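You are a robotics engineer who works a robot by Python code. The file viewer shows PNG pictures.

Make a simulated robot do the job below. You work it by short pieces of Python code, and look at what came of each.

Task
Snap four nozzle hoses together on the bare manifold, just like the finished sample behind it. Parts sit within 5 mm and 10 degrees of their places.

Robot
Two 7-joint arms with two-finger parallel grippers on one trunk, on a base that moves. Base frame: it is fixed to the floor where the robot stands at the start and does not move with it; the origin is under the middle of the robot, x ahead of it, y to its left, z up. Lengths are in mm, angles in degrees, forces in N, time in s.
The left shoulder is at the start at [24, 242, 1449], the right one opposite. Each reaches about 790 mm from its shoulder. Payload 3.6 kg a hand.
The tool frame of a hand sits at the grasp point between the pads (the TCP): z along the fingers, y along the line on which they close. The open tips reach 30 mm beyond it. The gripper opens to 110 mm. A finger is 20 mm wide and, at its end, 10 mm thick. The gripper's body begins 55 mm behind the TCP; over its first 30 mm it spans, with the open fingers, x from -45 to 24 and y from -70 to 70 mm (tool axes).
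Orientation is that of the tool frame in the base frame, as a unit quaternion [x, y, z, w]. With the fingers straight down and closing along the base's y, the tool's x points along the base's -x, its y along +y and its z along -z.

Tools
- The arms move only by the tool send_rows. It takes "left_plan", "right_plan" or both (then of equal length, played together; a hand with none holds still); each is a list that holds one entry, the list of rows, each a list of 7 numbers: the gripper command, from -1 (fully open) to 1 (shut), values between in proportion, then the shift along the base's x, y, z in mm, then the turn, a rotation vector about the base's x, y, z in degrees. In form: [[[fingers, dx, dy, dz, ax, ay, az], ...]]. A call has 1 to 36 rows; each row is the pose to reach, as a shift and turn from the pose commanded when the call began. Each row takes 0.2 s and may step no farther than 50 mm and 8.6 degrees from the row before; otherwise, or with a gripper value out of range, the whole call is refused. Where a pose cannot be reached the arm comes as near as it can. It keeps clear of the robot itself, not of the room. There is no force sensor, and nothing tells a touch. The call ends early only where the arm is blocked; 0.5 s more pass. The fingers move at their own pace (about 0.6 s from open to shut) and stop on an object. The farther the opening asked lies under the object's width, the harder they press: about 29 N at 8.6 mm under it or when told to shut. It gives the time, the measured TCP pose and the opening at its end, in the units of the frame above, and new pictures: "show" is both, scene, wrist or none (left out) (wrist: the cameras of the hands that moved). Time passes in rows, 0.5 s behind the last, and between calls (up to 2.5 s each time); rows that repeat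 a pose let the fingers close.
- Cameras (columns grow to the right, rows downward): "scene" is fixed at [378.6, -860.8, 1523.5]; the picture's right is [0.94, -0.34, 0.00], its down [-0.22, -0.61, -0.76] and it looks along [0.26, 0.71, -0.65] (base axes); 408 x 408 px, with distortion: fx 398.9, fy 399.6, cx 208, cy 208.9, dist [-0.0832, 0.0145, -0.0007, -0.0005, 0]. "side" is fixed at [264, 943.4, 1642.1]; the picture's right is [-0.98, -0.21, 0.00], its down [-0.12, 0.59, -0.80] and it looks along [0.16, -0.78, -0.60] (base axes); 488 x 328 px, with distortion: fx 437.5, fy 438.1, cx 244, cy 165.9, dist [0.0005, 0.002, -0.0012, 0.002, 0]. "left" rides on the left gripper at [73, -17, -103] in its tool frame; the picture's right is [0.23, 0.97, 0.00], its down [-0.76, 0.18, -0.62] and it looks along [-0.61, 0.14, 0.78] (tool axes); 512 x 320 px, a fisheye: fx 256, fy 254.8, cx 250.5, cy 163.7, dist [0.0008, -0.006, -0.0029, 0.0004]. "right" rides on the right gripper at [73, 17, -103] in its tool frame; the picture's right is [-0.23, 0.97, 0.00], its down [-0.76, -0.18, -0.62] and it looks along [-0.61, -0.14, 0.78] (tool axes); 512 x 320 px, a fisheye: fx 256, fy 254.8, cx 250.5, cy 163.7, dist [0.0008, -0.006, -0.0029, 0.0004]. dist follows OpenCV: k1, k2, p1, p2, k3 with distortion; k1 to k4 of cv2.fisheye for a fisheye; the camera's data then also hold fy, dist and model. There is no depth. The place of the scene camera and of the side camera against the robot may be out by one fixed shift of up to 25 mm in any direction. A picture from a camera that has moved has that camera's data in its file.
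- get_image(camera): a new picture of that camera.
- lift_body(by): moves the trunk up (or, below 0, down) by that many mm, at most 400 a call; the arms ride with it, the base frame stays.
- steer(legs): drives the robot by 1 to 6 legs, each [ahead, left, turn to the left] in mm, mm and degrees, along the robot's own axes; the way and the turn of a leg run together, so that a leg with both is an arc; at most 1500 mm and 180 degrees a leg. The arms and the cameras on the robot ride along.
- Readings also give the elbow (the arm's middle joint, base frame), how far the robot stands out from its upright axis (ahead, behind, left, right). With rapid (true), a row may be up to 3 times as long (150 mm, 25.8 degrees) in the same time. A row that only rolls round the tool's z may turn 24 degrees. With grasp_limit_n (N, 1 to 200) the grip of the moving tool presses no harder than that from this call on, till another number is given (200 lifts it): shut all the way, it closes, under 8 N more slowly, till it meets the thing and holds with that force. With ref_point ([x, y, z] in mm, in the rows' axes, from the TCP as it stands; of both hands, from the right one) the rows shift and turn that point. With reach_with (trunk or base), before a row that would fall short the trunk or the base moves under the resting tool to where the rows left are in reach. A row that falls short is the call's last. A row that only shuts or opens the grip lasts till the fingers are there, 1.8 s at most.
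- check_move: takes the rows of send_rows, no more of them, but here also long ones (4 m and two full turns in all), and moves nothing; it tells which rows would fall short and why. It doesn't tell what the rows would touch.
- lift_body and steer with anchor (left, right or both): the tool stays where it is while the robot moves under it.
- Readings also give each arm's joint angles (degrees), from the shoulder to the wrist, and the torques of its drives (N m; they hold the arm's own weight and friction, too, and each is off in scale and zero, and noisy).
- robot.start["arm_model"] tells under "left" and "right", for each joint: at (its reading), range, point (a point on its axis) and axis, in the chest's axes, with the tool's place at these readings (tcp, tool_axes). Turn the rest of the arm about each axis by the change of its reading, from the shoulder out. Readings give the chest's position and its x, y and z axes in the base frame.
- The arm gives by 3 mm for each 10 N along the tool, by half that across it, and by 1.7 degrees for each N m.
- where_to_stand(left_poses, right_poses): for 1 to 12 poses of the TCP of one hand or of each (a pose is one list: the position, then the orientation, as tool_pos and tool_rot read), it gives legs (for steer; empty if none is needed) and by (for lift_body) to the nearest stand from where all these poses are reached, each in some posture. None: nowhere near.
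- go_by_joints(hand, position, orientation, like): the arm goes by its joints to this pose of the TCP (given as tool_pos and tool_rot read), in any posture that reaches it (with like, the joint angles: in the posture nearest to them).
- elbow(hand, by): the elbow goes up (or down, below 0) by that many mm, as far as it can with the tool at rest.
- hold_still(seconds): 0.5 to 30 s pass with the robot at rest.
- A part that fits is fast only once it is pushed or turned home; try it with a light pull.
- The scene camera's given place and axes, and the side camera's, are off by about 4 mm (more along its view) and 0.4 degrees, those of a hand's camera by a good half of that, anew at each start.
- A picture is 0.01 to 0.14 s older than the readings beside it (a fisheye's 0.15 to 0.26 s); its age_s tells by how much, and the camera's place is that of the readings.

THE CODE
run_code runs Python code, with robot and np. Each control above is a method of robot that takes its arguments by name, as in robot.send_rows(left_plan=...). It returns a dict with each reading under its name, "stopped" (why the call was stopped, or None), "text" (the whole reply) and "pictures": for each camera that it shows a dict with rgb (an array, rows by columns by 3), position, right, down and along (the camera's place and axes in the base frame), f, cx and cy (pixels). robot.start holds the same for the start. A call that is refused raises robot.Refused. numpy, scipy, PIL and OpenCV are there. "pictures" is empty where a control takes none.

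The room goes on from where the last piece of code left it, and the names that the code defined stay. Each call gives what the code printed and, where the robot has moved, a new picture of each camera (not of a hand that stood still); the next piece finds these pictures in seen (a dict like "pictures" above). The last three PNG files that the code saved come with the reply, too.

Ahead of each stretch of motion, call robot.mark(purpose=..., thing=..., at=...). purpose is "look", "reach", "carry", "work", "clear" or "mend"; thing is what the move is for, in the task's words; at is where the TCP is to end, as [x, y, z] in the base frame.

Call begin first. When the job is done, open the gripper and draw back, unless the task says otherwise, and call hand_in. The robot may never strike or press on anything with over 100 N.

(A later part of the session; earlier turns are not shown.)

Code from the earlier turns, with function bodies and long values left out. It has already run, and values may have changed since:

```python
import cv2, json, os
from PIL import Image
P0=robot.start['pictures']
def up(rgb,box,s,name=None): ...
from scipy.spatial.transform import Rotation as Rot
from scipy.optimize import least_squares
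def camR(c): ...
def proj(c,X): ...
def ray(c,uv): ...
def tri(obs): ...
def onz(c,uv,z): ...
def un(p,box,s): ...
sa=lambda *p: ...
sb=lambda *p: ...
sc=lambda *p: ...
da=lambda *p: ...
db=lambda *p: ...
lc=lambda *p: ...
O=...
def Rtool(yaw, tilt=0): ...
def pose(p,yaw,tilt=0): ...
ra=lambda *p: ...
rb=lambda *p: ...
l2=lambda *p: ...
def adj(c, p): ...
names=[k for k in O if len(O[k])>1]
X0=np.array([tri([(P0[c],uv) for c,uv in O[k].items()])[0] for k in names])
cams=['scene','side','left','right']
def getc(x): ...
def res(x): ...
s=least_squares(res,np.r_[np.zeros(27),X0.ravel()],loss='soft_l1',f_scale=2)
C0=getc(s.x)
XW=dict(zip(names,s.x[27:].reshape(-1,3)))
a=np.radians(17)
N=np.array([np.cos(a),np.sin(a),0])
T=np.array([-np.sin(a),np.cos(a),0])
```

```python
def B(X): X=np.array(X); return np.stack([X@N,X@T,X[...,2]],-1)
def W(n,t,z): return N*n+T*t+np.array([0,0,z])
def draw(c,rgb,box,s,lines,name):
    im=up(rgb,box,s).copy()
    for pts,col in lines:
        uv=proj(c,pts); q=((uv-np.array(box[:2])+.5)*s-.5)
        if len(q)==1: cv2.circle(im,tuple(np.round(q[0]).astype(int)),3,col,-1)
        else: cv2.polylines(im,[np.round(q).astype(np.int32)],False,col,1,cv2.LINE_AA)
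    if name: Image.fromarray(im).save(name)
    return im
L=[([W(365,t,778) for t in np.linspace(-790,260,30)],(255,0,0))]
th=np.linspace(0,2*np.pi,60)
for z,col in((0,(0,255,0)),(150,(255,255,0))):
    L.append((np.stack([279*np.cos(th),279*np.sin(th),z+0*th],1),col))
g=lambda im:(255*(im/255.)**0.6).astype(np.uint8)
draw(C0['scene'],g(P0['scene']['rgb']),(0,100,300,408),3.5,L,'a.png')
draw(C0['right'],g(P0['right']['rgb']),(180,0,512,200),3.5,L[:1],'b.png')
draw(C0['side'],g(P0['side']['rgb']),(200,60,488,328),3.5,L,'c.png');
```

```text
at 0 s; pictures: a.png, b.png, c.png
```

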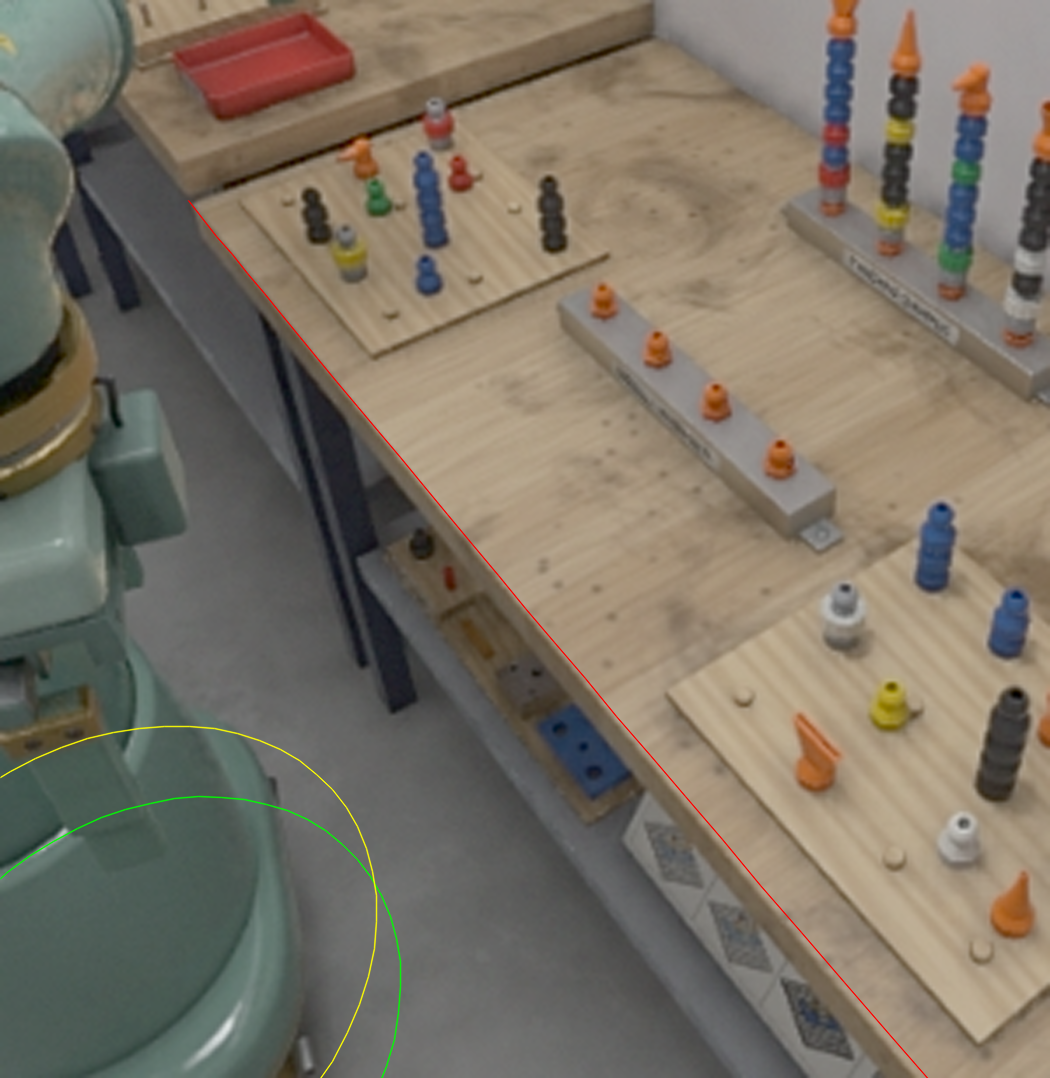

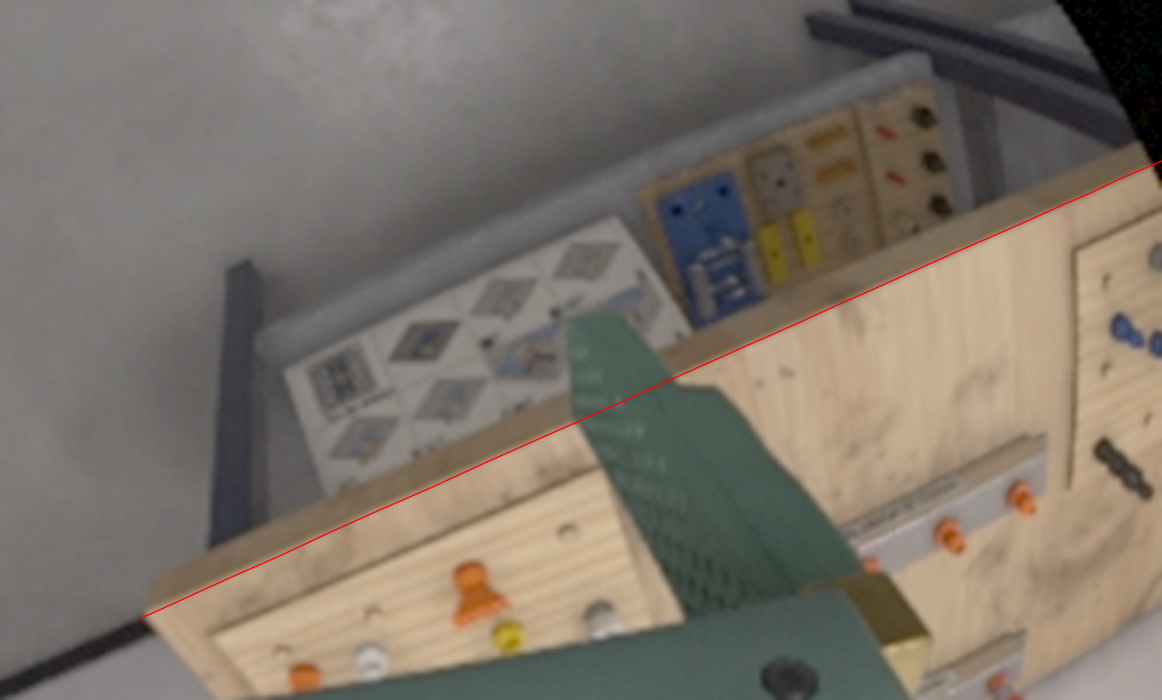

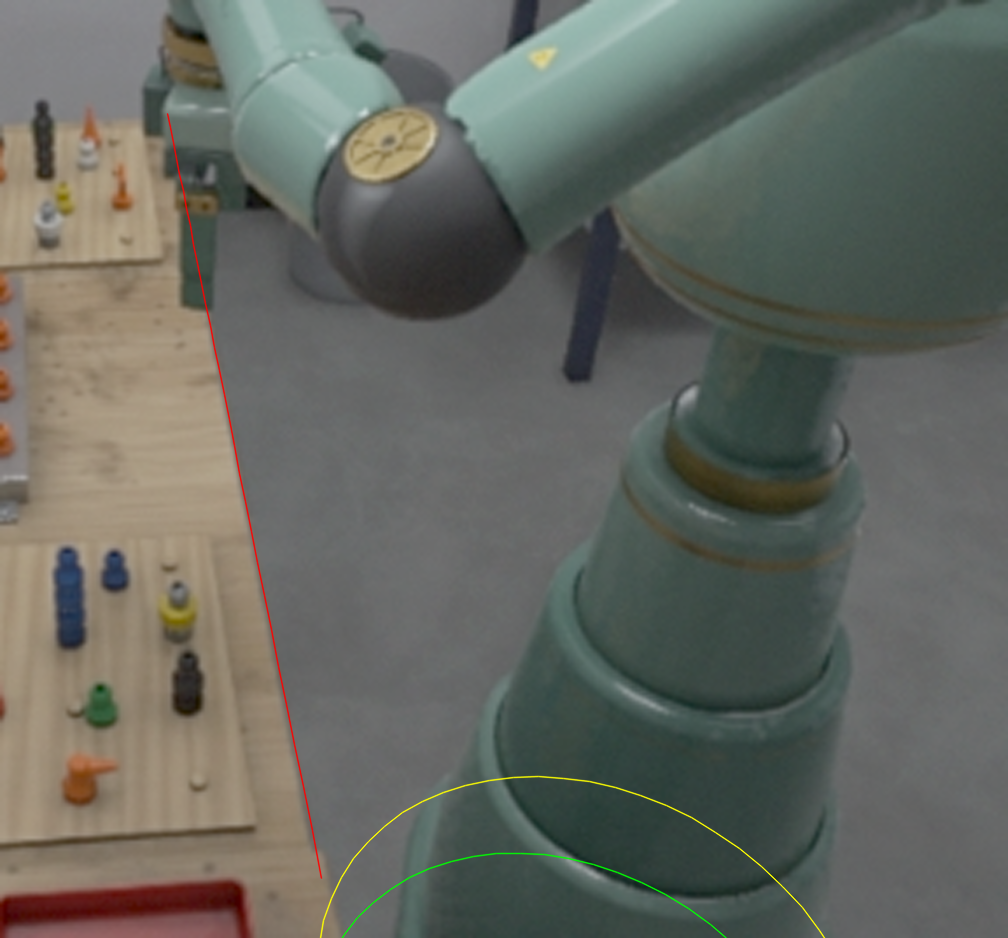

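```python
AM=robot.start['arm_model']
def fk(h,q):
    m=AM[h]; R=np.eye(3); p=np.zeros(3); pts=[]
    for i in range(7):
        ax=np.array(m['axis'][i]);ax=ax/np.linalg.norm(ax); pt=np.array(m['point'][i])
        pts.append(R@pt+p)
        Ri=Rot.from_rotvec(ax*np.radians(q[i]-m['at'][i])).as_matrix()
        p=R@(pt-Ri@pt)+p; R=R@Ri
    return R@np.array(m['tcp'])+p, R@np.array(m['tool_axes']).T, pts
def ik(h,p,Rm,q0):
    rg=np.array(AM[h]['range']); mid=rg.mean(1); half=(rg[:,1]-rg[:,0])/2
    def f(q):
        a,b,_=fk(h,q)
        return np.r_[a-p,Rot.from_matrix(b@Rm.T).as_rotvec()*300,0.5*((q-mid)/half)**3]
    s=least_squares(f,np.clip(q0,rg[:,0]+1,rg[:,1]-1),bounds=(rg[:,0],rg[:,1]),max_nfev=60)
    return s.x,np.linalg.norm(s.fun[:6]),np.min(np.minimum(s.x-rg[:,0],rg[:,1]-s.x))
tests={'left':[(596,185,825),(436,45,825),(436,115,825),(516,185,825),(596,-25,840),(479,-12,815),(565,-153,860),(565,-153,1020),(565,-228,860),(565,-303,940),(565,-303,1060),(500,0,1060)],
'right':[(596,-505,840),(569,-715,815),(461,-711,815),(436,-575,815),(565,-378,860),(565,-303,860),(565,-228,940),(565,-153,1020),(565,-153,1070),(565,-228,1070),(565,-378,1070),(500,-520,1060)]}
import time;t0=time.time()
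for n0,zs in ((125,1320),(125,1270),(125,1220)):
    print(n0,zs)
    for h in tests:
        out=[]
        for p in tests[h]:
            q,e,mg=ik(h,np.array([p[0]-n0-4,p[1]+265.5,p[2]-zs]),Rtool(0).as_matrix(),np.array(AM[h]['at']))
            out.append(f"{e:.0f}/{mg:.0f}/{q[3]:.0f}")
        print(h,out)
print(time.time()-t0)
```

```text
125 1320
left ['0/40/42', '0/42/102', '0/47/97', '0/69/71', '0/52/67', '0/51/93', '0/43/75', '0/49/95', '0/31/65', '0/23/65', '0/26/77', '0/26/118']
right ['0/14/67', '0/20/52', '0/12/83', '0/16/100', '0/10/75', '0/6/65', '0/2/66', '14/0/62', '3/0/61', '0/0/77', '53/0/94', '60/0/115']
125 1270
left ['0/55/57', '0/34/110', '0/38/106', '0/63/81', '0/57/76', '0/42/102', '0/47/83', '0/47/97', '0/35/74', '0/25/72', '0/27/78', '0/24/120']
right ['0/17/76', '0/20/64', '0/11/92', '0/21/109', '0/13/83', '0/8/74', '0/4/72', '3/0/61', '0/0/61', '0/0/79', '86/0/92', '93/0/114']
125 1220
left ['0/64/66', '0/26/118', '0/31/113', '0/55/89', '0/59/84', '0/35/109', '0/49/89', '0/41/98', '0/37/81', '0/26/76', '0/27/78', '0/25/119']
right ['0/19/84', '0/20/73', '0/11/100', '0/9/117', '0/10/89', '0/10/81', '0/2/76', '0/0/61', '0/0/60', '8/0/77', '117/0/88', '123/0/107']
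22.65717649459839
at 0 s; pictures: none, as the robot has not moved
```

```python
def fkfast(h,q):
    m=AM[h]; R=np.eye(3); p=np.zeros(3); pts=[];axs=[]
    for i in range(7):
        ax=m['_ax'][i]; pt=m['_pt'][i]
        pts.append(R@pt+p); axs.append(R@ax)
        a=np.radians(q[i]-m['at'][i]); K=m['_K'][i]
        Ri=np.eye(3)+np.sin(a)*K+(1-np.cos(a))*K@K
        p=R@(pt-Ri@pt)+p; R=R@Ri
    return R@m['_tcp']+p, R@m['_ta'], np.array(pts), np.array(axs)
for h in AM:
    m=AM[h]; m['_ax']=[np.array(a)/np.linalg.norm(a) for a in m['axis']]; m['_pt']=[np.array(a) for a in m['point']]
    m['_K']=[np.array([[0,-a[2],a[1]],[a[2],0,-a[0]],[-a[1],a[0],0]]) for a in m['_ax']]; m['_tcp']=np.array(m['tcp']); m['_ta']=np.array(m['tool_axes']).T
def ik(h,p,Rm,q0,it=80):
    rg=np.array(AM[h]['range']); mid=rg.mean(1); half=(rg[:,1]-rg[:,0])/2; q=np.array(q0,float)
    for k in range(it):
        a,b,pts,axs=fkfast(h,q)
        e=np.r_[p-a,300*cv2.Rodrigues(Rm@b.T)[0].ravel()]
        J=np.vstack([np.cross(axs,a-pts).T,300*axs.T])*np.pi/180
        Jp=J.T@np.linalg.inv(J@J.T+.02*np.eye(6))
        dq=Jp@e+(np.eye(7)-Jp@J)@(-8*((q-mid)/half)**5)*(k<it-8)
        dq*=min(1,10/np.abs(dq).max()); q=np.clip(q+dq,rg[:,0],rg[:,1])
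    a,b,pts,axs=fkfast(h,q)
    return q,np.linalg.norm(np.r_[p-a,300*cv2.Rodrigues(Rm@b.T)[0].ravel()]),np.min(np.minimum(q-rg[:,0],rg[:,1]-q)),pts[3]
for seed in ([55,31,-71,106,102,-119,108],[55,31,-71,106,-140,119,-50],[55,31,-71,106,-76,119,-50],[55,31,-71,106,-76,119,100]):
    print(seed)
    for p in tests['right']:
        q,e,mg,el=ik('right',np.array([p[0]-129,p[1]+265.5,p[2]-1280]),Rtool(0).as_matrix(),seed)
        print('  ',p,np.round(q),round(e),round(mg),np.round(el))
print('left')
for p in tests['left']:
        q,e,mg,el=ik('left',np.array([p[0]-129,p[1]+265.5,p[2]-1280]),Rtool(0).as_matrix(),AM['left']['at'])
        print('  ',p,np.round(q),round(e),round(mg),np.round(el))
```

```text
[55, 31, -71, 106, 102, -119, 108]
   (596, -505, 840) [ 47.  33. -65.  75.  85. -95.  66.] 0 56 [ 229. -389. -181.]
   (569, -715, 815) [ 37.  48. -51.  62.  87. -85.  32.] 0 60 [ 170. -457. -170.]
   (461, -711, 815) [ 23.  66. -55.  91.  85. -73.  43.] 0 53 [  92. -517. -129.]
   (436, -575, 815) [ 26.  58. -63. 107.  75. -84.  72.] 0 37 [ 112. -492. -163.]
   (565, -378, 860) [  52.   23.  -75.   81.   86. -100.   87.] 0 46 [ 258. -335. -179.]
   (565, -303, 860) [  53.   11.  -78.   73.   85. -100.   91.] 0 34 [ 274. -272. -180.]
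   (565, -228, 940) [  67.    1.  -85.   71.   99. -105.  102.] 0 24 [ 307. -220. -121.]
   (565, -153, 1020) [  78.  -12.  -85.   59.  111. -109.  105.] 0 11 [ 312. -149.  -62.]
   (565, -153, 1070) [  85.  -11.  -86.   61.  120. -112.  108.] 0 12 [ 319. -152.  -25.]
   (565, -228, 1070) [  88.    4.  -91.   78.  122. -108.  109.] 0 27 [ 332. -233.  -12.]
   (565, -378, 1070) [  89.   30.  -93.   98.  122. -105.  102.] 0 42 [ 305. -370.   -5.]
   (500, -520, 1060) [  84.   58.  -89.  120.  119. -107.   95.] 0 24 [ 206. -492.  -19.]
[55, 31, -71, 106, -140, 119, -50]
   (596, -505, 840) [  74.   33. -114.   75. -113.   65. -152.] 0 20 [ 282. -390.  -85.]
   (569, -715, 815) [  70.   50. -115.   62.  -97.   56. -172.] 59 0 [ 221. -465.  -86.]
   (461, -711, 815) [  63.   68. -109.   91. -118.   54. -165.] 0 7 [ 140. -522.  -72.]
   (436, -575, 815) [  63.   59. -112.  107. -139.   63. -135.] 0 25 [ 179. -495.  -93.]
   (565, -378, 860) [  77.   20. -115.   81. -118.   70. -133.] 0 32 [ 311. -326.  -80.]
   (565, -303, 860) [  76.    8. -114.   73. -117.   72. -131.] 0 31 [ 319. -261.  -88.]
   (565, -228, 940) [  84.   -1. -111.   71. -112.   81. -130.] 0 22 [ 328. -209.  -44.]
   (565, -153, 1020) [  90.  -13. -106.   59. -108.   91. -136.] 0 10 [ 317. -143.   -6.]
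   (565, -153, 1070) [  97.  -12. -105.   61. -105.   95. -137.] 0 11 [ 317. -147.   28.]
   (565, -228, 1070) [  99.    2. -107.   79. -104.   91. -133.] 0 25 [ 329. -224.   43.]
   (565, -378, 1070) [ 102.   27. -109.   98. -107.   89. -138.] 0 34 [ 305. -361.   51.]
   (500, -520, 1060) [ 102.   57. -110.  120. -117.   93. -146.] 0 24 [ 211. -488.   30.]
[55, 31, -71, 106, -76, 119, -50]
   (596, -505, 840) [  74.   33. -114.   75. -113.   65. -152.] 0 20 [ 282. -390.  -85.]
   (569, -715, 815) [  70.   50. -115.   62.  -97.   56. -172.] 59 0 [ 221. -465.  -86.]
   (461, -711, 815) [  63.   68. -109.   91. -118.   54. -165.] 0 7 [ 141. -522.  -72.]
   (436, -575, 815) [  63.   59. -112.  107. -139.   63. -135.] 0 25 [ 179. -495.  -93.]
   (565, -378, 860) [  77.   20. -115.   81. -118.   70. -133.] 0 32 [ 311. -326.  -80.]
   (565, -303, 860) [  76.    8. -114.   73. -117.   72. -131.] 0 31 [ 319. -261.  -88.]
   (565, -228, 940) [  84.   -1. -111.   71. -112.   81. -130.] 0 22 [ 328. -209.  -44.]
   (565, -153, 1020) [  90.  -13. -106.   59. -108.   91. -136.] 0 10 [ 317. -143.   -6.]
   (565, -153, 1070) [  97.  -12. -105.   61. -105.   95. -137.] 0 11 [ 317. -147.   28.]
   (565, -228, 1070) [  99.    2. -107.   79. -104.   91. -133.] 0 25 [ 329. -224.   43.]
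   (565, -378, 1070) [ 102.   27. -109.   98. -107.   89. -138.] 0 34 [ 305. -361.   51.]
   (500, -520, 1060) [ 102.   57. -110.  120. -117.   93. -146.] 0 24 [ 211. -488.   30.]
[55, 31, -71, 106, -76, 119, 100]
   (596, -505, 840) [  38.   28.  -48.   75. -164.  105.  172.] 39 0 [ 210. -369. -213.]
   (569, -715, 815) [  43.   50.  -63.   62. -133.   79.  167.] 0 5 [ 178. -465. -152.]
   (461, -711, 815) [   4.   55.  -24.   91. -153.   90.  168.] 0 4 [  61. -491. -185.]
   (436, -575, 815) [   2.   44.  -29.  108. -164.  103.  172.] 69 0 [  55. -450. -231.]
   (565, -378, 860) [  38.   18.  -54.   84. -164.  113.  172.] 127 0 [ 221. -317. -227.]
   (565, -303, 860) [  41.    8.  -58.   77. -164.  112.  172.] 156 0 [ 236. -261. -225.]
   (565, -228, 940) [  51.   -1.  -61.   75. -164.  123.  172.] 176 0 [ 270. -211. -185.]
   (565, -153, 1020) [  62.  -14.  -61.   64. -164.  129.  172.] 175 0 [ 289. -143. -125.]
   (565, -153, 1070) [  68.  -14.  -61.   65. -164.  136.  172.] 163 0 [ 301. -142.  -95.]
   (565, -228, 1070) [  66.   -0.  -60.   81. -164.  143.  172.] 152 0 [ 310. -214. -113.]
   (565, -378, 1070) [  63.   24.  -57.   99. -164.  147.  172.] 94 0 [ 289. -344. -121.]
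   (500, -520, 1060) [  48.   49.  -44.  120. -164.  147.  172.] 38 0 [ 197. -463. -132.]
left
   (596, 185, 825) [ 42.  43. -50.  54.  87. -87.  29.] 0 52 [ 194.  440. -168.]
   (436, 45, 825) [ 27.  59. -64. 109.  76. -85.  73.] 0 35 [ 113.  496. -157.]
   (436, 115, 825) [ 23.  66. -59. 104.  79. -77.  60.] 0 40 [  91.  518. -130.]
   (516, 185, 825) [ 30.  59. -53.  79.  89. -81.  39.] 0 65 [ 126.  496. -148.]
   (596, -25, 840) [ 47.  33. -65.  75.  85. -95.  66.] 0 56 [ 229.  389. -180.]
   (479, -12, 815) [ 33.  47. -67. 100.  77. -91.  77.] 0 44 [ 157.  451. -188.]
   (565, -153, 860) [  52.   23.  -75.   81.   86. -100.   87.] 0 46 [ 259.  335. -179.]
   (565, -153, 1020) [  80.   29.  -90.   97.  114. -104.  101.] 0 47 [302. 368. -47.]
   (565, -228, 860) [  53.   11.  -78.   73.   85. -101.   91.] 0 34 [ 274.  272. -180.]
   (565, -303, 940) [  67.    1.  -85.   71.   99. -105.  102.] 0 24 [ 307.  220. -121.]
   (565, -303, 1060) [  86.    4.  -90.   78.  121. -107.  109.] 0 27 [332. 232. -21.]
   (500, 0, 1060) [  83.   60.  -88.  119.  120. -108.   94.] 0 25 [199. 498. -20.]
at 0 s; pictures: none, as the robot has not moved
```

```python
LOG=[]
def show(r):
    for k in ('stopped','time_s','left_tool_pos','left_tool_rot','left_width','right_tool_pos','right_tool_rot','right_width'):
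        print(k,r.get(k),end='; ')
    print()
robot.mark(purpose='reach',thing='hose parts on the boards (stand square to the manifold)',at=[538,17,1124])
r=robot.steer(legs=[[163,-245,17.3]]); LOG.append(r); print(r['text'])
```

```text
time_s: 2.5
left_tool_pos: [535.4, 10.9, 1125.1]
left_tool_rot: [-0.148, 0.989, 0.0, 0.0]
left_width: 109.9
left_joint angles: [55.5, 31.4, -70.9, 105.8, 101.9, -119.5, 108.3]
left_joint torques: [13.19, 1.0, 6.65, 2.99, -0.1, 0.23, 0.04]
left_elbow: [332.6, 217.2, 1294.4]
right_tool_pos: [601.2, -620.1, 1134.6]
right_tool_rot: [-0.148, 0.989, -0.001, -0.001]
right_width: 109.9
right_joint angles: [52.3, -10.1, 79.2, 113.9, 73.9, 135.4, 34.4]
right_joint torques: [11.29, 3.19, -4.34, 2.93, 0.25, -0.02, 0.06]
right_elbow: [519.7, -350.2, 1257.6]
trunk travel left (down, up): [-562.0, 201.0]
robot x, y, heading: [196.8, -222.7, 17.3]
stands out: [447.0, 324.0, 450.0, 567.0]
chest position: [199.9, -222.7, 1449.1]
chest axes: [[0.9562, 0.2923, -0.012], [-0.2924, 0.9563, -0.0007], [0.0113, 0.0042, 0.9999]]
at 3 s; pictures: scene, right, left, side
```

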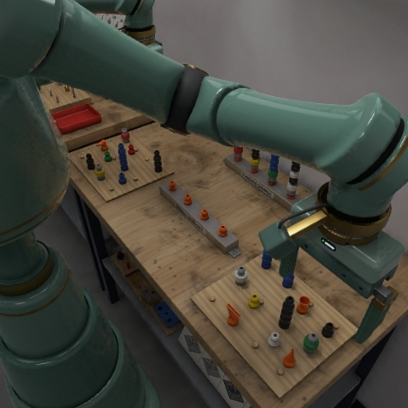

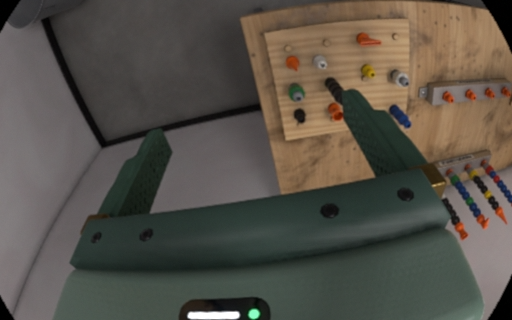

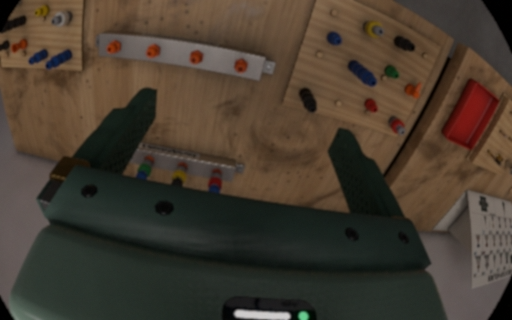

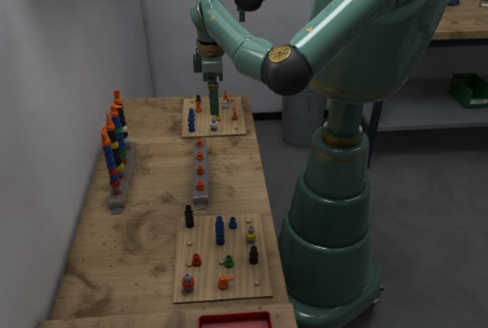

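```python
P1=dict(seen)
up(g(P1['right']['rgb']),(250,10,430,150),7,'a.png')
up(g(P1['left']['rgb']),(270,0,450,150),7,'b.png')
up(g(P1['left']['rgb']),(90,20,290,100),7,'c.png');
```

```text
at 3 s; pictures: a.png, b.png, c.png
```

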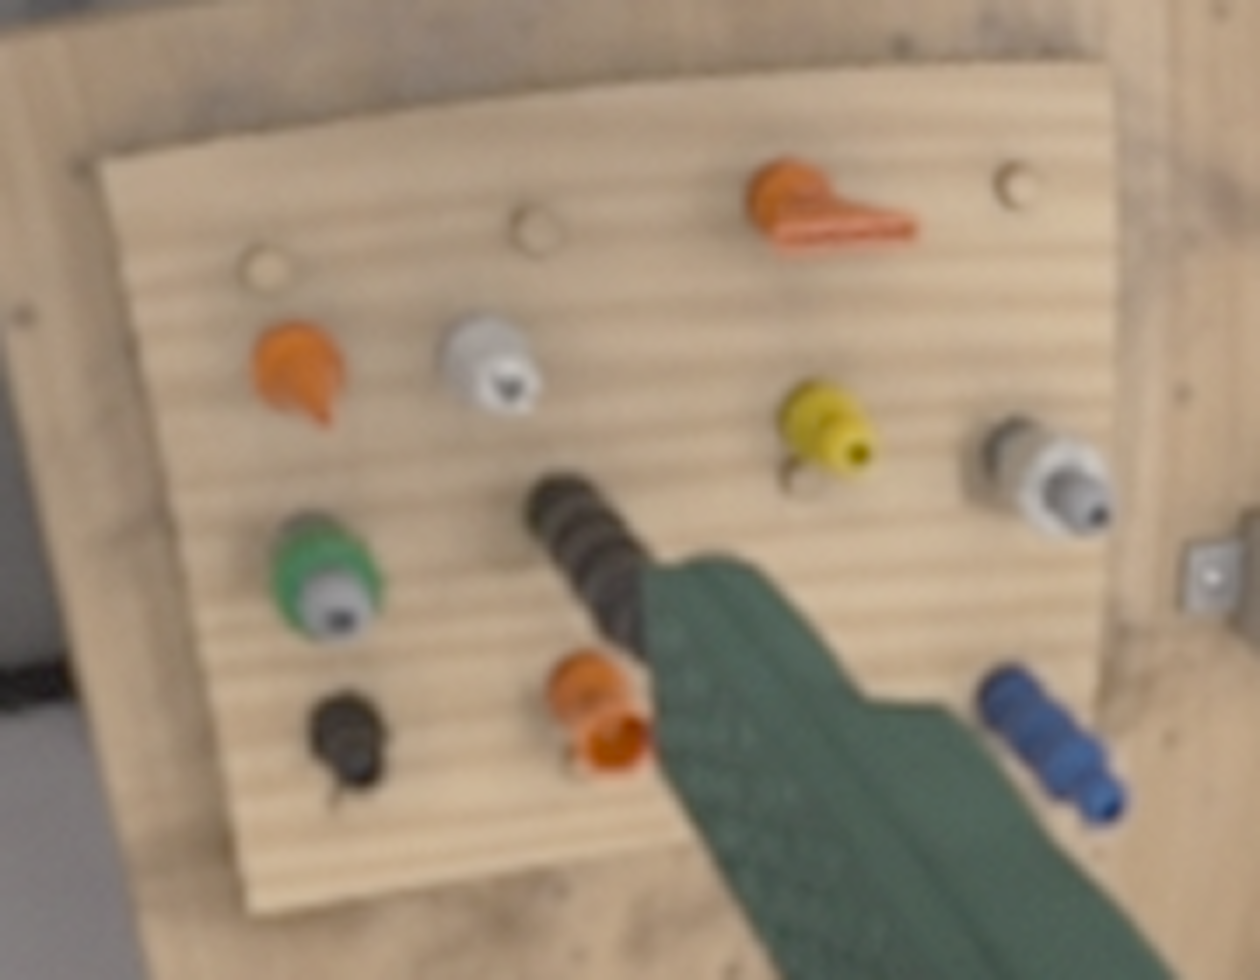

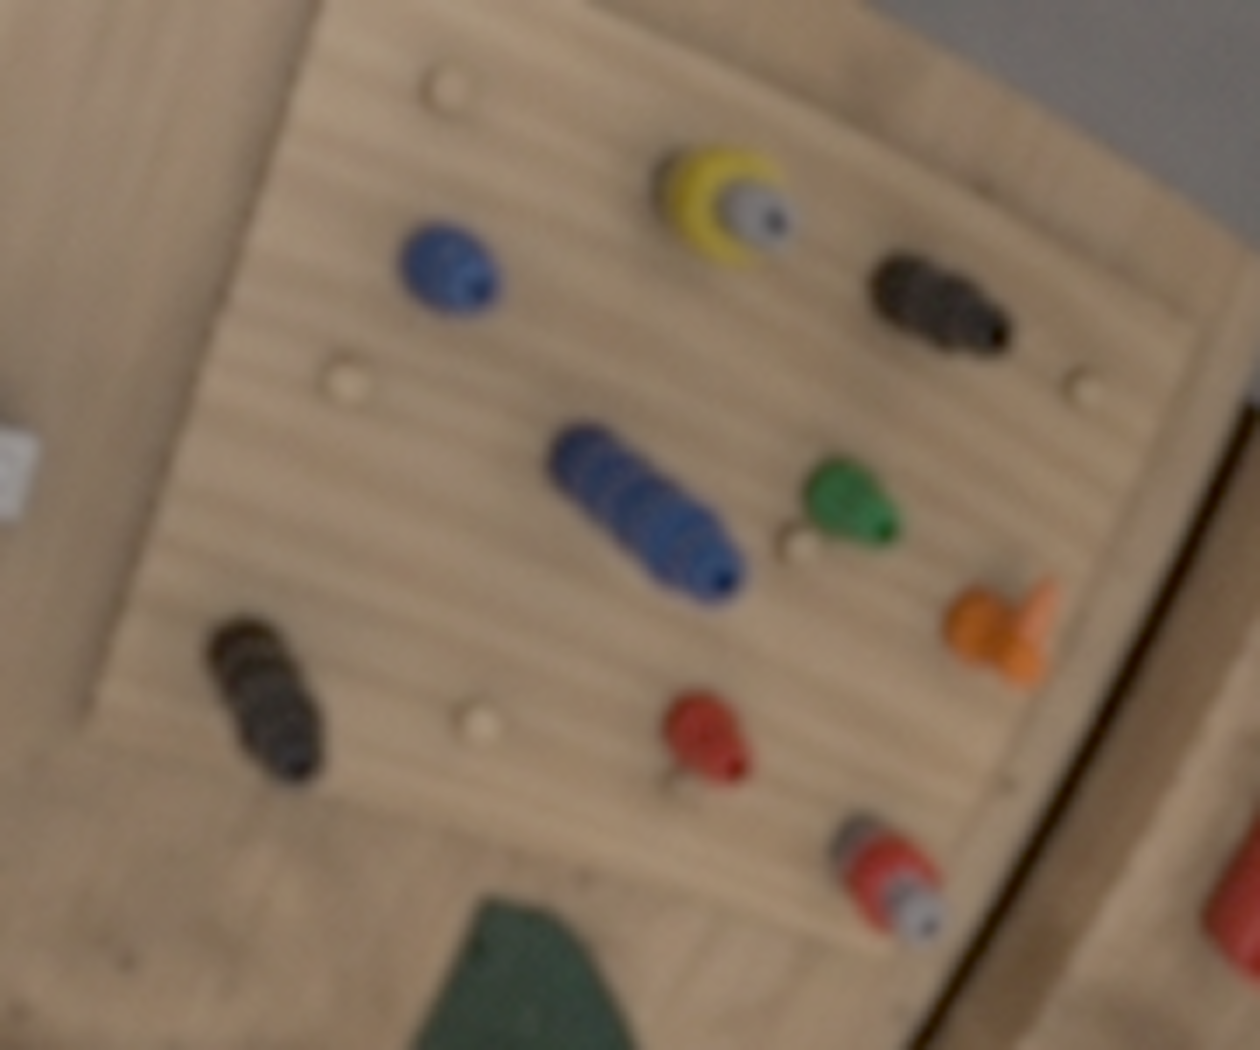

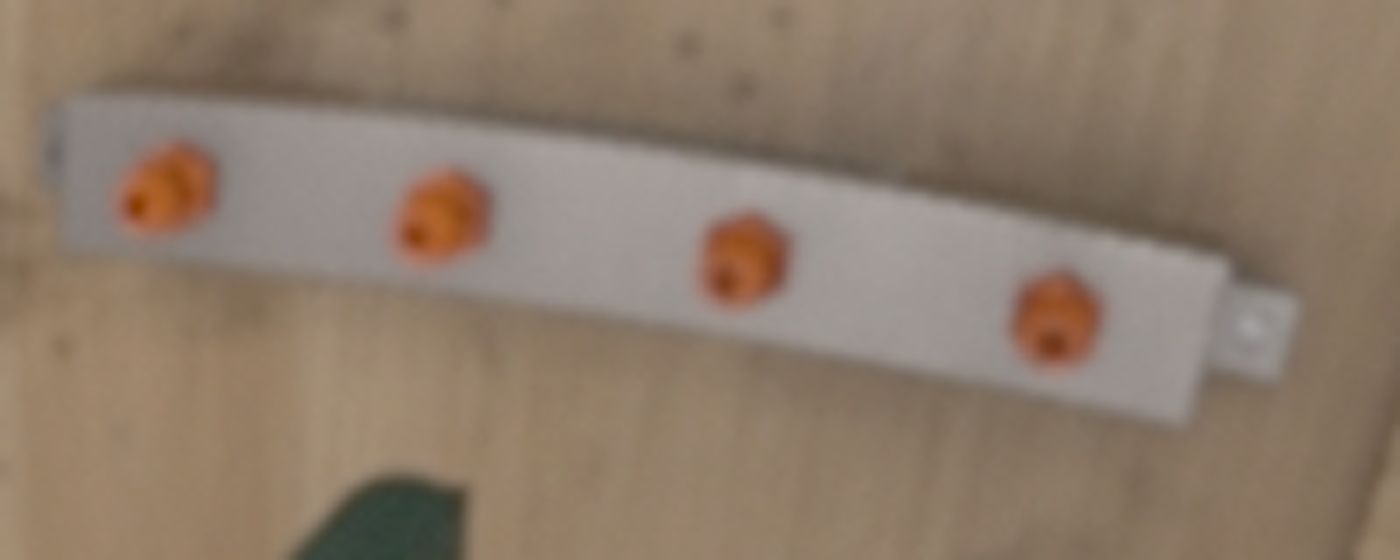

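```python
PIC={}   # id -> (camera name, picture)
OBS=[]   # (pic id, point, uv, sigma)
for c in cams: PIC[c+'0']=(c,P0[c])
for c in ('left','right'): PIC[c+'1']=(c,P1[c])
bad={('my','right'),('mw','right'),('cL2','left'),('cL2','right'),('cR3','right'),('cR3','scene')}
for k in O:
    for c,uv in O[k].items():
        if (k,c) not in bad: OBS.append((c+'0',k,np.array(uv),0.5 if k[0]=='c' and k!='cone' else 0.3))
def add(pid,box,s,d,sig=0.25):
    for k,p in d.items(): OBS.append((pid,k,un(p,box,s),sig))
add('right1',(250,10),7,dict(cone=(328,424),mw=(510,386),my=(858,453),vw=(1100,514),vg=(340,620),b3=(1107,806),flare=(614,741),pegR1=(1020,184),pegR2=(539,232),pegR3=(265,270),tab=(1212,576),cR1=(1109,65),cR2=(249,912)))
add('left1',(270,0),7,dict(vy=(775,220),b1=(479,285),k2=(994,334),b4=(724,578),mg=(885,529),mr=(735,766),vr=(928,924),pegL1=(451,91),pegL2=(1087,389),pegL3=(481,722),k3=(301,769)))
add('left1',(90,20),7,dict(m1=(1053,341),m2=(726,278),m3=(414,234),m4=(135,205),tabL=(1251,328)))
add('scene0',(180,230),6,dict(vg=(800,633),flare=(747,421),pegR2=(452,689),pegR3=(602,848)),0.3)
from scipy.sparse import lil_matrix
BA={'cam':{c:np.zeros(6) for c in cams},'shift':np.zeros(3)}
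def corrected(cname,pic):
    c=adj(pic,BA['cam'][cname])
    if cname in ('scene','side'): c['position']=c['position']+BA['shift']
    return c
def bundle(verbose=True,extra=None):
    from collections import Counter
    cnt=Counter(o[1] for o in OBS); names=[k for k in cnt if cnt[k]>1]
    obs=[o for o in OBS if o[1] in names]
    pids=[p for p in PIC if any(o[0]==p for o in obs)]; mov=[p for p in pids if PIC[p][0] in('left','right')]
    X0=np.array([tri([(corrected(*PIC[o[0]]),o[2]) for o in obs if o[1]==k])[0] for k in names])
    grp={p:([names.index(o[1]) for o in obs if o[0]==p],np.array([o[2] for o in obs if o[0]==p]),np.array([o[3] for o in obs if o[0]==p])) for p in pids}
    n0=27+6*len(mov)
    def cam(x,p):
        cn,pic=PIC[p]; i=cams.index(cn); d=x[3+6*i:9+6*i]
        if p in mov: j=mov.index(p); d=d+x[27+6*j:33+6*j]
        c=adj(pic,d)
        if i<2: c['position']=c['position']+x[:3]
        return c
    def res(x):
        X=x[n0:].reshape(-1,3); r=[x[:3]/12]
        for i in range(4): r.append(x[3+6*i:9+6*i]/(np.array([2.5,2.5,5,.25,.25,.25])*(1 if i<2 else .55)))
        r.append((x[27:n0].reshape(-1,6)/np.array([.3,.3,.3,.06,.06,.06])).ravel())
        for p in pids:
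            idx,uv,sg=grp[p]; r.append(((proj(cam(x,p),X[idx])-uv)/sg[:,None]).ravel())
        if extra: r.append(extra(dict(zip(names,X)),{c:x[3+6*i:9+6*i] for i,c in enumerate(cams)}))
        return np.concatenate(r)
    x0=np.r_[BA['shift'],np.concatenate([BA['cam'][c] for c in cams]),np.zeros(6*len(mov)),X0.ravel()]
    s=least_squares(res,x0,loss='soft_l1',f_scale=2,max_nfev=25)
    BA['shift']=s.x[:3]
    for i,c in enumerate(cams): BA['cam'][c]=s.x[3+6*i:9+6*i]
    XW.update(dict(zip(names,s.x[n0:].reshape(-1,3))))
    cov=np.linalg.inv(s.jac.T@s.jac); sd=np.sqrt(np.diag(cov))
    print('cost',s.cost,'shift',BA['shift']); 
    for i,c in enumerate(cams): print(c,BA['cam'][c],sd[3+6*i:9+6*i])
    if verbose:
        for k in names:
            print(k,B(XW[k]).round(1),' '.join(f"{o[0]}:{np.linalg.norm(proj(cam(s.x,o[0]),XW[k])[0]-o[2]):.1f}" for o in obs if o[1]==k))
bundle()
```

```text
cost 85.64396288789435 shift [-11.04   9.1   -4.24]
scene [-0.8  -1.21 17.92 -0.53  0.26  0.3 ] [2.27 2.43 4.43 0.16 0.13 0.13]
side [ 0.96 -1.4   7.1  -0.2  -0.11  0.01] [2.31 2.52 4.06 0.13 0.12 0.15]
left [-0.48  0.4  -2.73 -0.05 -0.   -0.16] [1.15 1.15 2.04 0.12 0.09 0.09]
right [-0.79  0.36 -2.48 -0.1  -0.05  0.08] [1.34 1.17 2.17 0.12 0.11 0.09]
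m1 [ 561.6 -154.   839.5] scene0:0.4 side0:0.1 left0:0.4 right0:0.3 left1:0.2
m2 [ 561.1 -229.2  839. ] scene0:0.5 side0:0.2 right0:0.6 left1:0.0
m3 [ 560.8 -303.5  840. ] scene0:0.1 side0:0.2 left1:0.1
m4 [ 561.  -377.8  839.3] scene0:0.1 side0:0.1 left0:0.5 left1:0.3
k3 [592.1 -27.4 862.4] scene0:0.1 side0:0.1 left0:0.6 right0:0.1 left1:0.6
b4 [512.9  42.3 882.2] scene0:0.3 side0:0.1 left0:0.2 left1:0.3
b1 [476.3 -13.4 822.6] scene0:0.3 side0:0.3 left0:0.5 left1:0.2
vy [433.5  42.6 840.8] scene0:0.2 side0:0.1 left0:0.1 left1:0.1
k2 [434.2 111.9 841.9] scene0:0.0 side0:0.3 left0:0.6 left1:0.4
mg [495.6 117.7 822.8] scene0:0.2 side0:0.1 left0:0.0 left1:0.1
mr [573.7 106.7 823. ] scene0:0.2 side0:0.1 left0:0.3 left1:0.3
vr [592.9 181.  840.6] scene0:0.1 side0:0.0 left1:0.1
cL1 [398.5 -59.9 790.9] scene0:0.6 side0:0.1 left0:0.1 right0:0.9
cL2 [626.1 -63.1 792.1] scene0:0.4 side0:0.3
cL3 [400.6 216.4 789.9] scene0:0.5 side0:0.1 left0:0.4
cR1 [ 398.1 -468.6  789.9] scene0:0.7 side0:0.2 left0:0.5 right0:0.8 right1:0.2
cR2 [ 623.3 -748.   791. ] scene0:0.1 side0:0.4 right1:0.1
b3 [ 590.  -504.5  861.1] scene0:0.5 side0:0.8 left0:0.4 right1:0.2
b2 [ 590.5 -573.4  841.4] scene0:0.0 side0:0.3 left0:0.2
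vw [ 511.1 -502.5  839.1] scene0:0.4 side0:0.3 left0:0.4 right1:0.3
my [ 493.4 -568.2  822.9] scene0:0.2 side0:0.3 left0:0.4 right1:0.1
k4 [ 510.8 -642.7  880.6] scene0:0.0 side0:0.0
mw [ 463.2 -660.4  822. ] scene0:0.3 side0:0.0 right1:0.1
cone [ 458.8 -708.1  839.9] scene0:0.1 side0:0.2 right1:0.1
scone [ 799.7 -229.4 1033.9] scene0:0.2 side0:0.3 right0:0.5
sflare [ 798.5 -379.1 1020.7] scene0:0.2 side0:0.2
tab [ 521.2 -477.2  860.8] scene0:3.2 right1:0.6
tabL [ 562.2 -105.4  788.4] side0:0.2 left0:0.3 left1:0.1
k1 [ 565.5 -711.6  821.3] scene0:0.3 side0:0.0 left0:0.5
pegR1 [ 431.2 -503.1  795.6] scene0:0.2 side0:0.2 right0:0.0 left0:0.1 right1:0.3
pegL1 [433.7 -26.9 797.4] scene0:0.3 side0:0.2 left0:0.3 left1:0.3
pegL2 [434.3 182.3 795.9] scene0:0.3 side0:0.1 left0:0.1 left1:0.1
pegL3 [592.3  41.9 796.8] scene0:0.2 side0:0.3 left0:0.5 left1:0.1
vg [ 509.5 -712.8  840.6] right1:0.1 scene0:0.1
flare [ 562.4 -643.3  831.4] right1:0.0 scene0:0.1
pegR2 [ 433.5 -639.9  788. ] right1:0.0 scene0:0.0
pegR3 [ 431.  -712.1  793.4] right1:0.0 scene0:0.0
at 3 s; pictures: none, as the robot has not moved
```

```python
OBS[:]=[o for o in OBS if o[1]!='tab']
ST=r
def chest(r): return np.array(r['chest position']),np.array(r['chest axes'])
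cp,ca=chest(ST)
tgt=W(513,-504,1120)
q,e,mg,el=ik('right',ca@(tgt-cp),ca@Rtool(17).as_matrix(),[55,31,-71,106,102,-119,108]);print(q,e,mg,el)
robot.mark(purpose='reach',thing='white valve piece of hose 4',at=[float(v) for v in tgt])
try:
    r=robot.go_by_joints(hand='right',position=[float(v) for v in tgt],orientation=[float(v) for v in Rtool(17).as_quat()],like=[float(v) for v in q]); ST=r; LOG.append(r); print(r['text'])
except robot.Refused as ex: print('refused',ex)
```

```text
[  61.53   50.2   -79.35  109.81  100.54 -102.42   90.71] 1.7288250917028504e-13 34.186170661611854 [ 216.83 -463.07 -100.63]
time_s: 8.8
left_tool_pos: [536.1, 9.7, 1125.1]
left_tool_rot: [-0.148, 0.989, 0.0, -0.001]
left_width: 109.9
left_joint angles: [55.4, 31.3, -70.9, 105.7, 101.7, -119.4, 108.2]
left_joint torques: [13.9, 0.94, 6.58, 2.59, -0.05, 0.19, 0.1]
left_elbow: [331.2, 214.5, 1297.5]
right_tool_pos: [638.3, -332.5, 1120.1]
right_tool_rot: [-0.15, 0.989, -0.001, 0.002]
right_width: 109.9
right_joint angles: [61.1, 50.4, -79.0, 110.4, 100.0, -102.6, 91.0]
right_joint torques: [12.55, 2.98, 6.7, 1.29, 0.31, 0.05, 0.02]
right_elbow: [542.9, -605.8, 1341.1]
trunk travel left (down, up): [-562.0, 201.0]
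robot x, y, heading: [196.6, -222.5, 17.3]
stands out: [448.0, 324.0, 449.0, 533.0]
chest position: [202.3, -222.8, 1449.4]
chest axes: [[0.9563, 0.2921, -0.0127], [-0.2921, 0.9564, 0.0], [0.0122, 0.0037, 0.9999]]
at 9 s; pictures: scene, right, side
```

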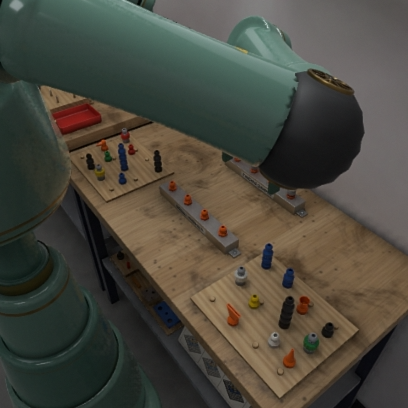

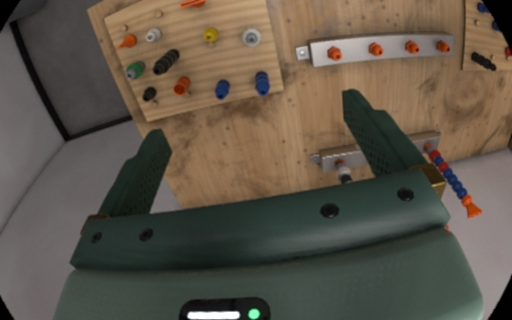

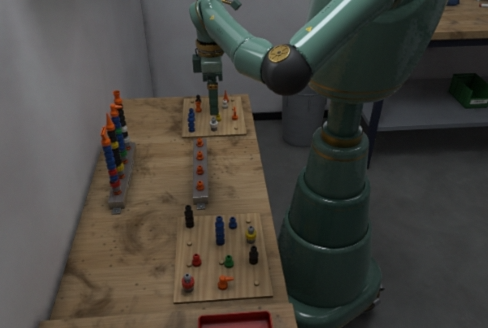

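```python
PIC['right2']=('right',seen['right'])
robot.mark(purpose='reach',thing='white valve piece of hose 4 (trunk down to working height)',at=[638,-332,950])
r=robot.lift_body(by=-170); ST=r; LOG.append(r); print(r['text'])
```

```text
time_s: 11.4
left_tool_pos: [536.3, 9.0, 955.7]
left_tool_rot: [-0.148, 0.989, 0.0, 0.0]
left_width: 109.9
left_joint angles: [75.3, 35.0, -92.2, 111.3, 101.6, -100.6, 108.8]
left_joint torques: [13.03, 0.17, 7.05, 1.23, -0.15, 0.2, 0.07]
left_elbow: [373.4, 243.8, 1187.5]
right_tool_pos: [638.1, -332.1, 950.9]
right_tool_rot: [-0.15, 0.989, 0.0, 0.001]
right_width: 109.9
right_joint angles: [67.8, 53.0, -84.1, 115.9, 99.5, -100.0, 93.9]
right_joint torques: [12.12, 2.41, 6.6, 1.13, 0.13, 0.08, 0.04]
right_elbow: [564.8, -607.0, 1187.7]
trunk travel left (down, up): [-392.0, 371.0]
robot x, y, heading: [196.5, -222.5, 17.3]
stands out: [447.0, 324.0, 457.0, 539.0]
chest position: [222.0, -215.4, 1279.8]
chest axes: [[0.9535, 0.2912, -0.0773], [-0.2921, 0.9564, 0.0], [0.0739, 0.0226, 0.997]]
at 11 s; pictures: scene, right, left, side
```

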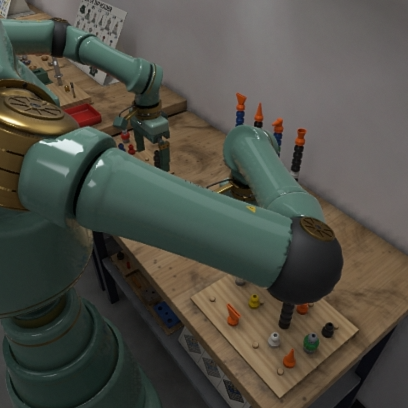

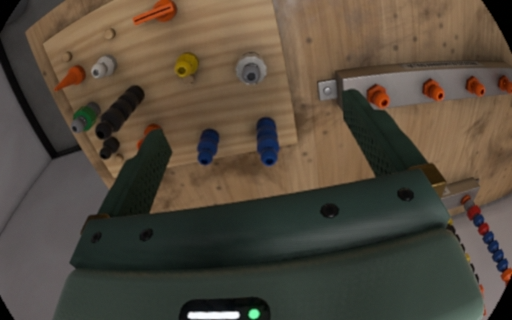

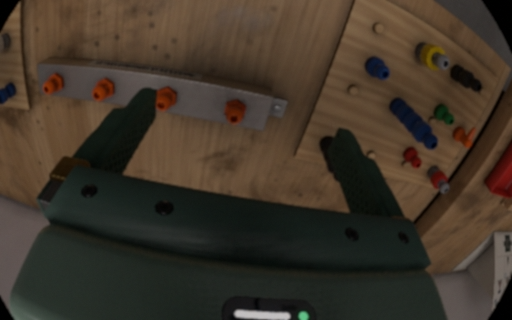

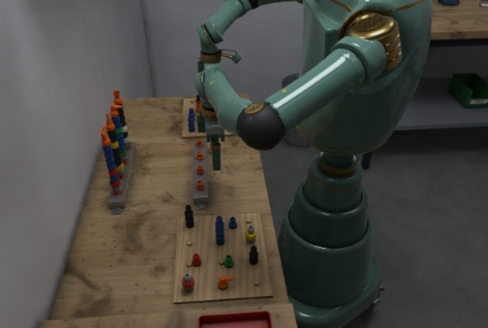

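```python
PIC['right3']=('right',seen['right']); PIC['left3']=('left',seen['left'])
from scipy.ndimage import map_coordinates, gaussian_filter
def findhole(c,rgb,X,search=2.5,rh=3.0):
    # matched filter: dark disc of radius rh mm on the brighter ball top
    uv=proj(c,X)[0]; v=rgb.astype(float).max(2)
    v=np.log(gaussian_filter(v,0.5)+8)
    th=np.linspace(0,2*np.pi,16,endpoint=False); ring=lambda r:np.stack([r*np.cos(th),r*np.sin(th),0*th],1)
    pin=proj(c,X+np.vstack([ring(rh*.25),ring(rh*.6)]))-uv
    pout=proj(c,X+ring(rh*1.75)-[0,0,1.0])-uv
    gs=np.arange(-search,search+.01,.1); G=np.stack(np.meshgrid(gs,gs),-1).reshape(-1,2)+uv
    f=lambda P:map_coordinates(v,[(G[:,None,1]+P[None,:,1]),(G[:,None,0]+P[None,:,0])],order=1,mode='nearest')
    sc=f(pout).mean(1)-f(pin).mean(1)
    i=np.argmax(sc); return G[i],sc[i],np.abs(G[i]-uv).max()>=search-.05
def auto(pid,keys,search=3.5,name=None,half=12,s=7,commit=True,sig=0.2):
    cn,pic=PIC[pid]; c=corrected(cn,pic); tiles=[]
    for k in keys:
        p=proj(c,XW[k])[0]
        if not(half<p[0]<pic['rgb'].shape[1]-half and half<p[1]<pic['rgb'].shape[0]-half): continue
        uv,scv,edge=findhole(c,pic['rgb'],XW[k],search)
        x0,y0=int(p[0])-half,int(p[1])-half
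        im=up(g(pic['rgb']),(x0,y0,x0+2*half,y0+2*half),s).copy()
        q=(uv-[x0,y0]+.5)*s-.5; cv2.drawMarker(im,tuple(np.round(q).astype(int)),(0,255,255),0,7)
        cv2.putText(im,f"{k} {scv:.2f}",(2,14),0,.5,(255,255,255)); tiles.append(im)
        if commit and not edge:
            OBS[:]=[o for o in OBS if not(o[0]==pid and o[1]==k)]; OBS.append((pid,k,uv,sig))
    return tiles
def sheet(tiles,name,w=7):
    tiles=list(tiles)
    while len(tiles)%w and len(tiles)>w: tiles.append(tiles[0]*0)
    Image.fromarray(np.vstack([np.hstack(tiles[i:i+w]) for i in range(0,len(tiles),w)])).save(name)
t=auto('right2',['m1','m2','m3','m4','vw','my','mw','vg','k4','k1','b2','b3','k3'],commit=False)
t+=auto('right3',['m1','m2','m3','m4','vw','my','mw','vg','k4','k1','b2','b3'],commit=False)
t+=auto('left3',['m1','m2','m3','m4','vy','b1','b4','k2','mg','mr','vr'],commit=False)
sheet(t,'a.png')
up(g(PIC['right3'][1]['rgb']),(40,0,300,180),5,'b.png');up(g(PIC['left3'][1]['rgb']),(340,20,500,210),6,'c.png');
```

```text
at 11 s; pictures: a.png, b.png, c.png
```

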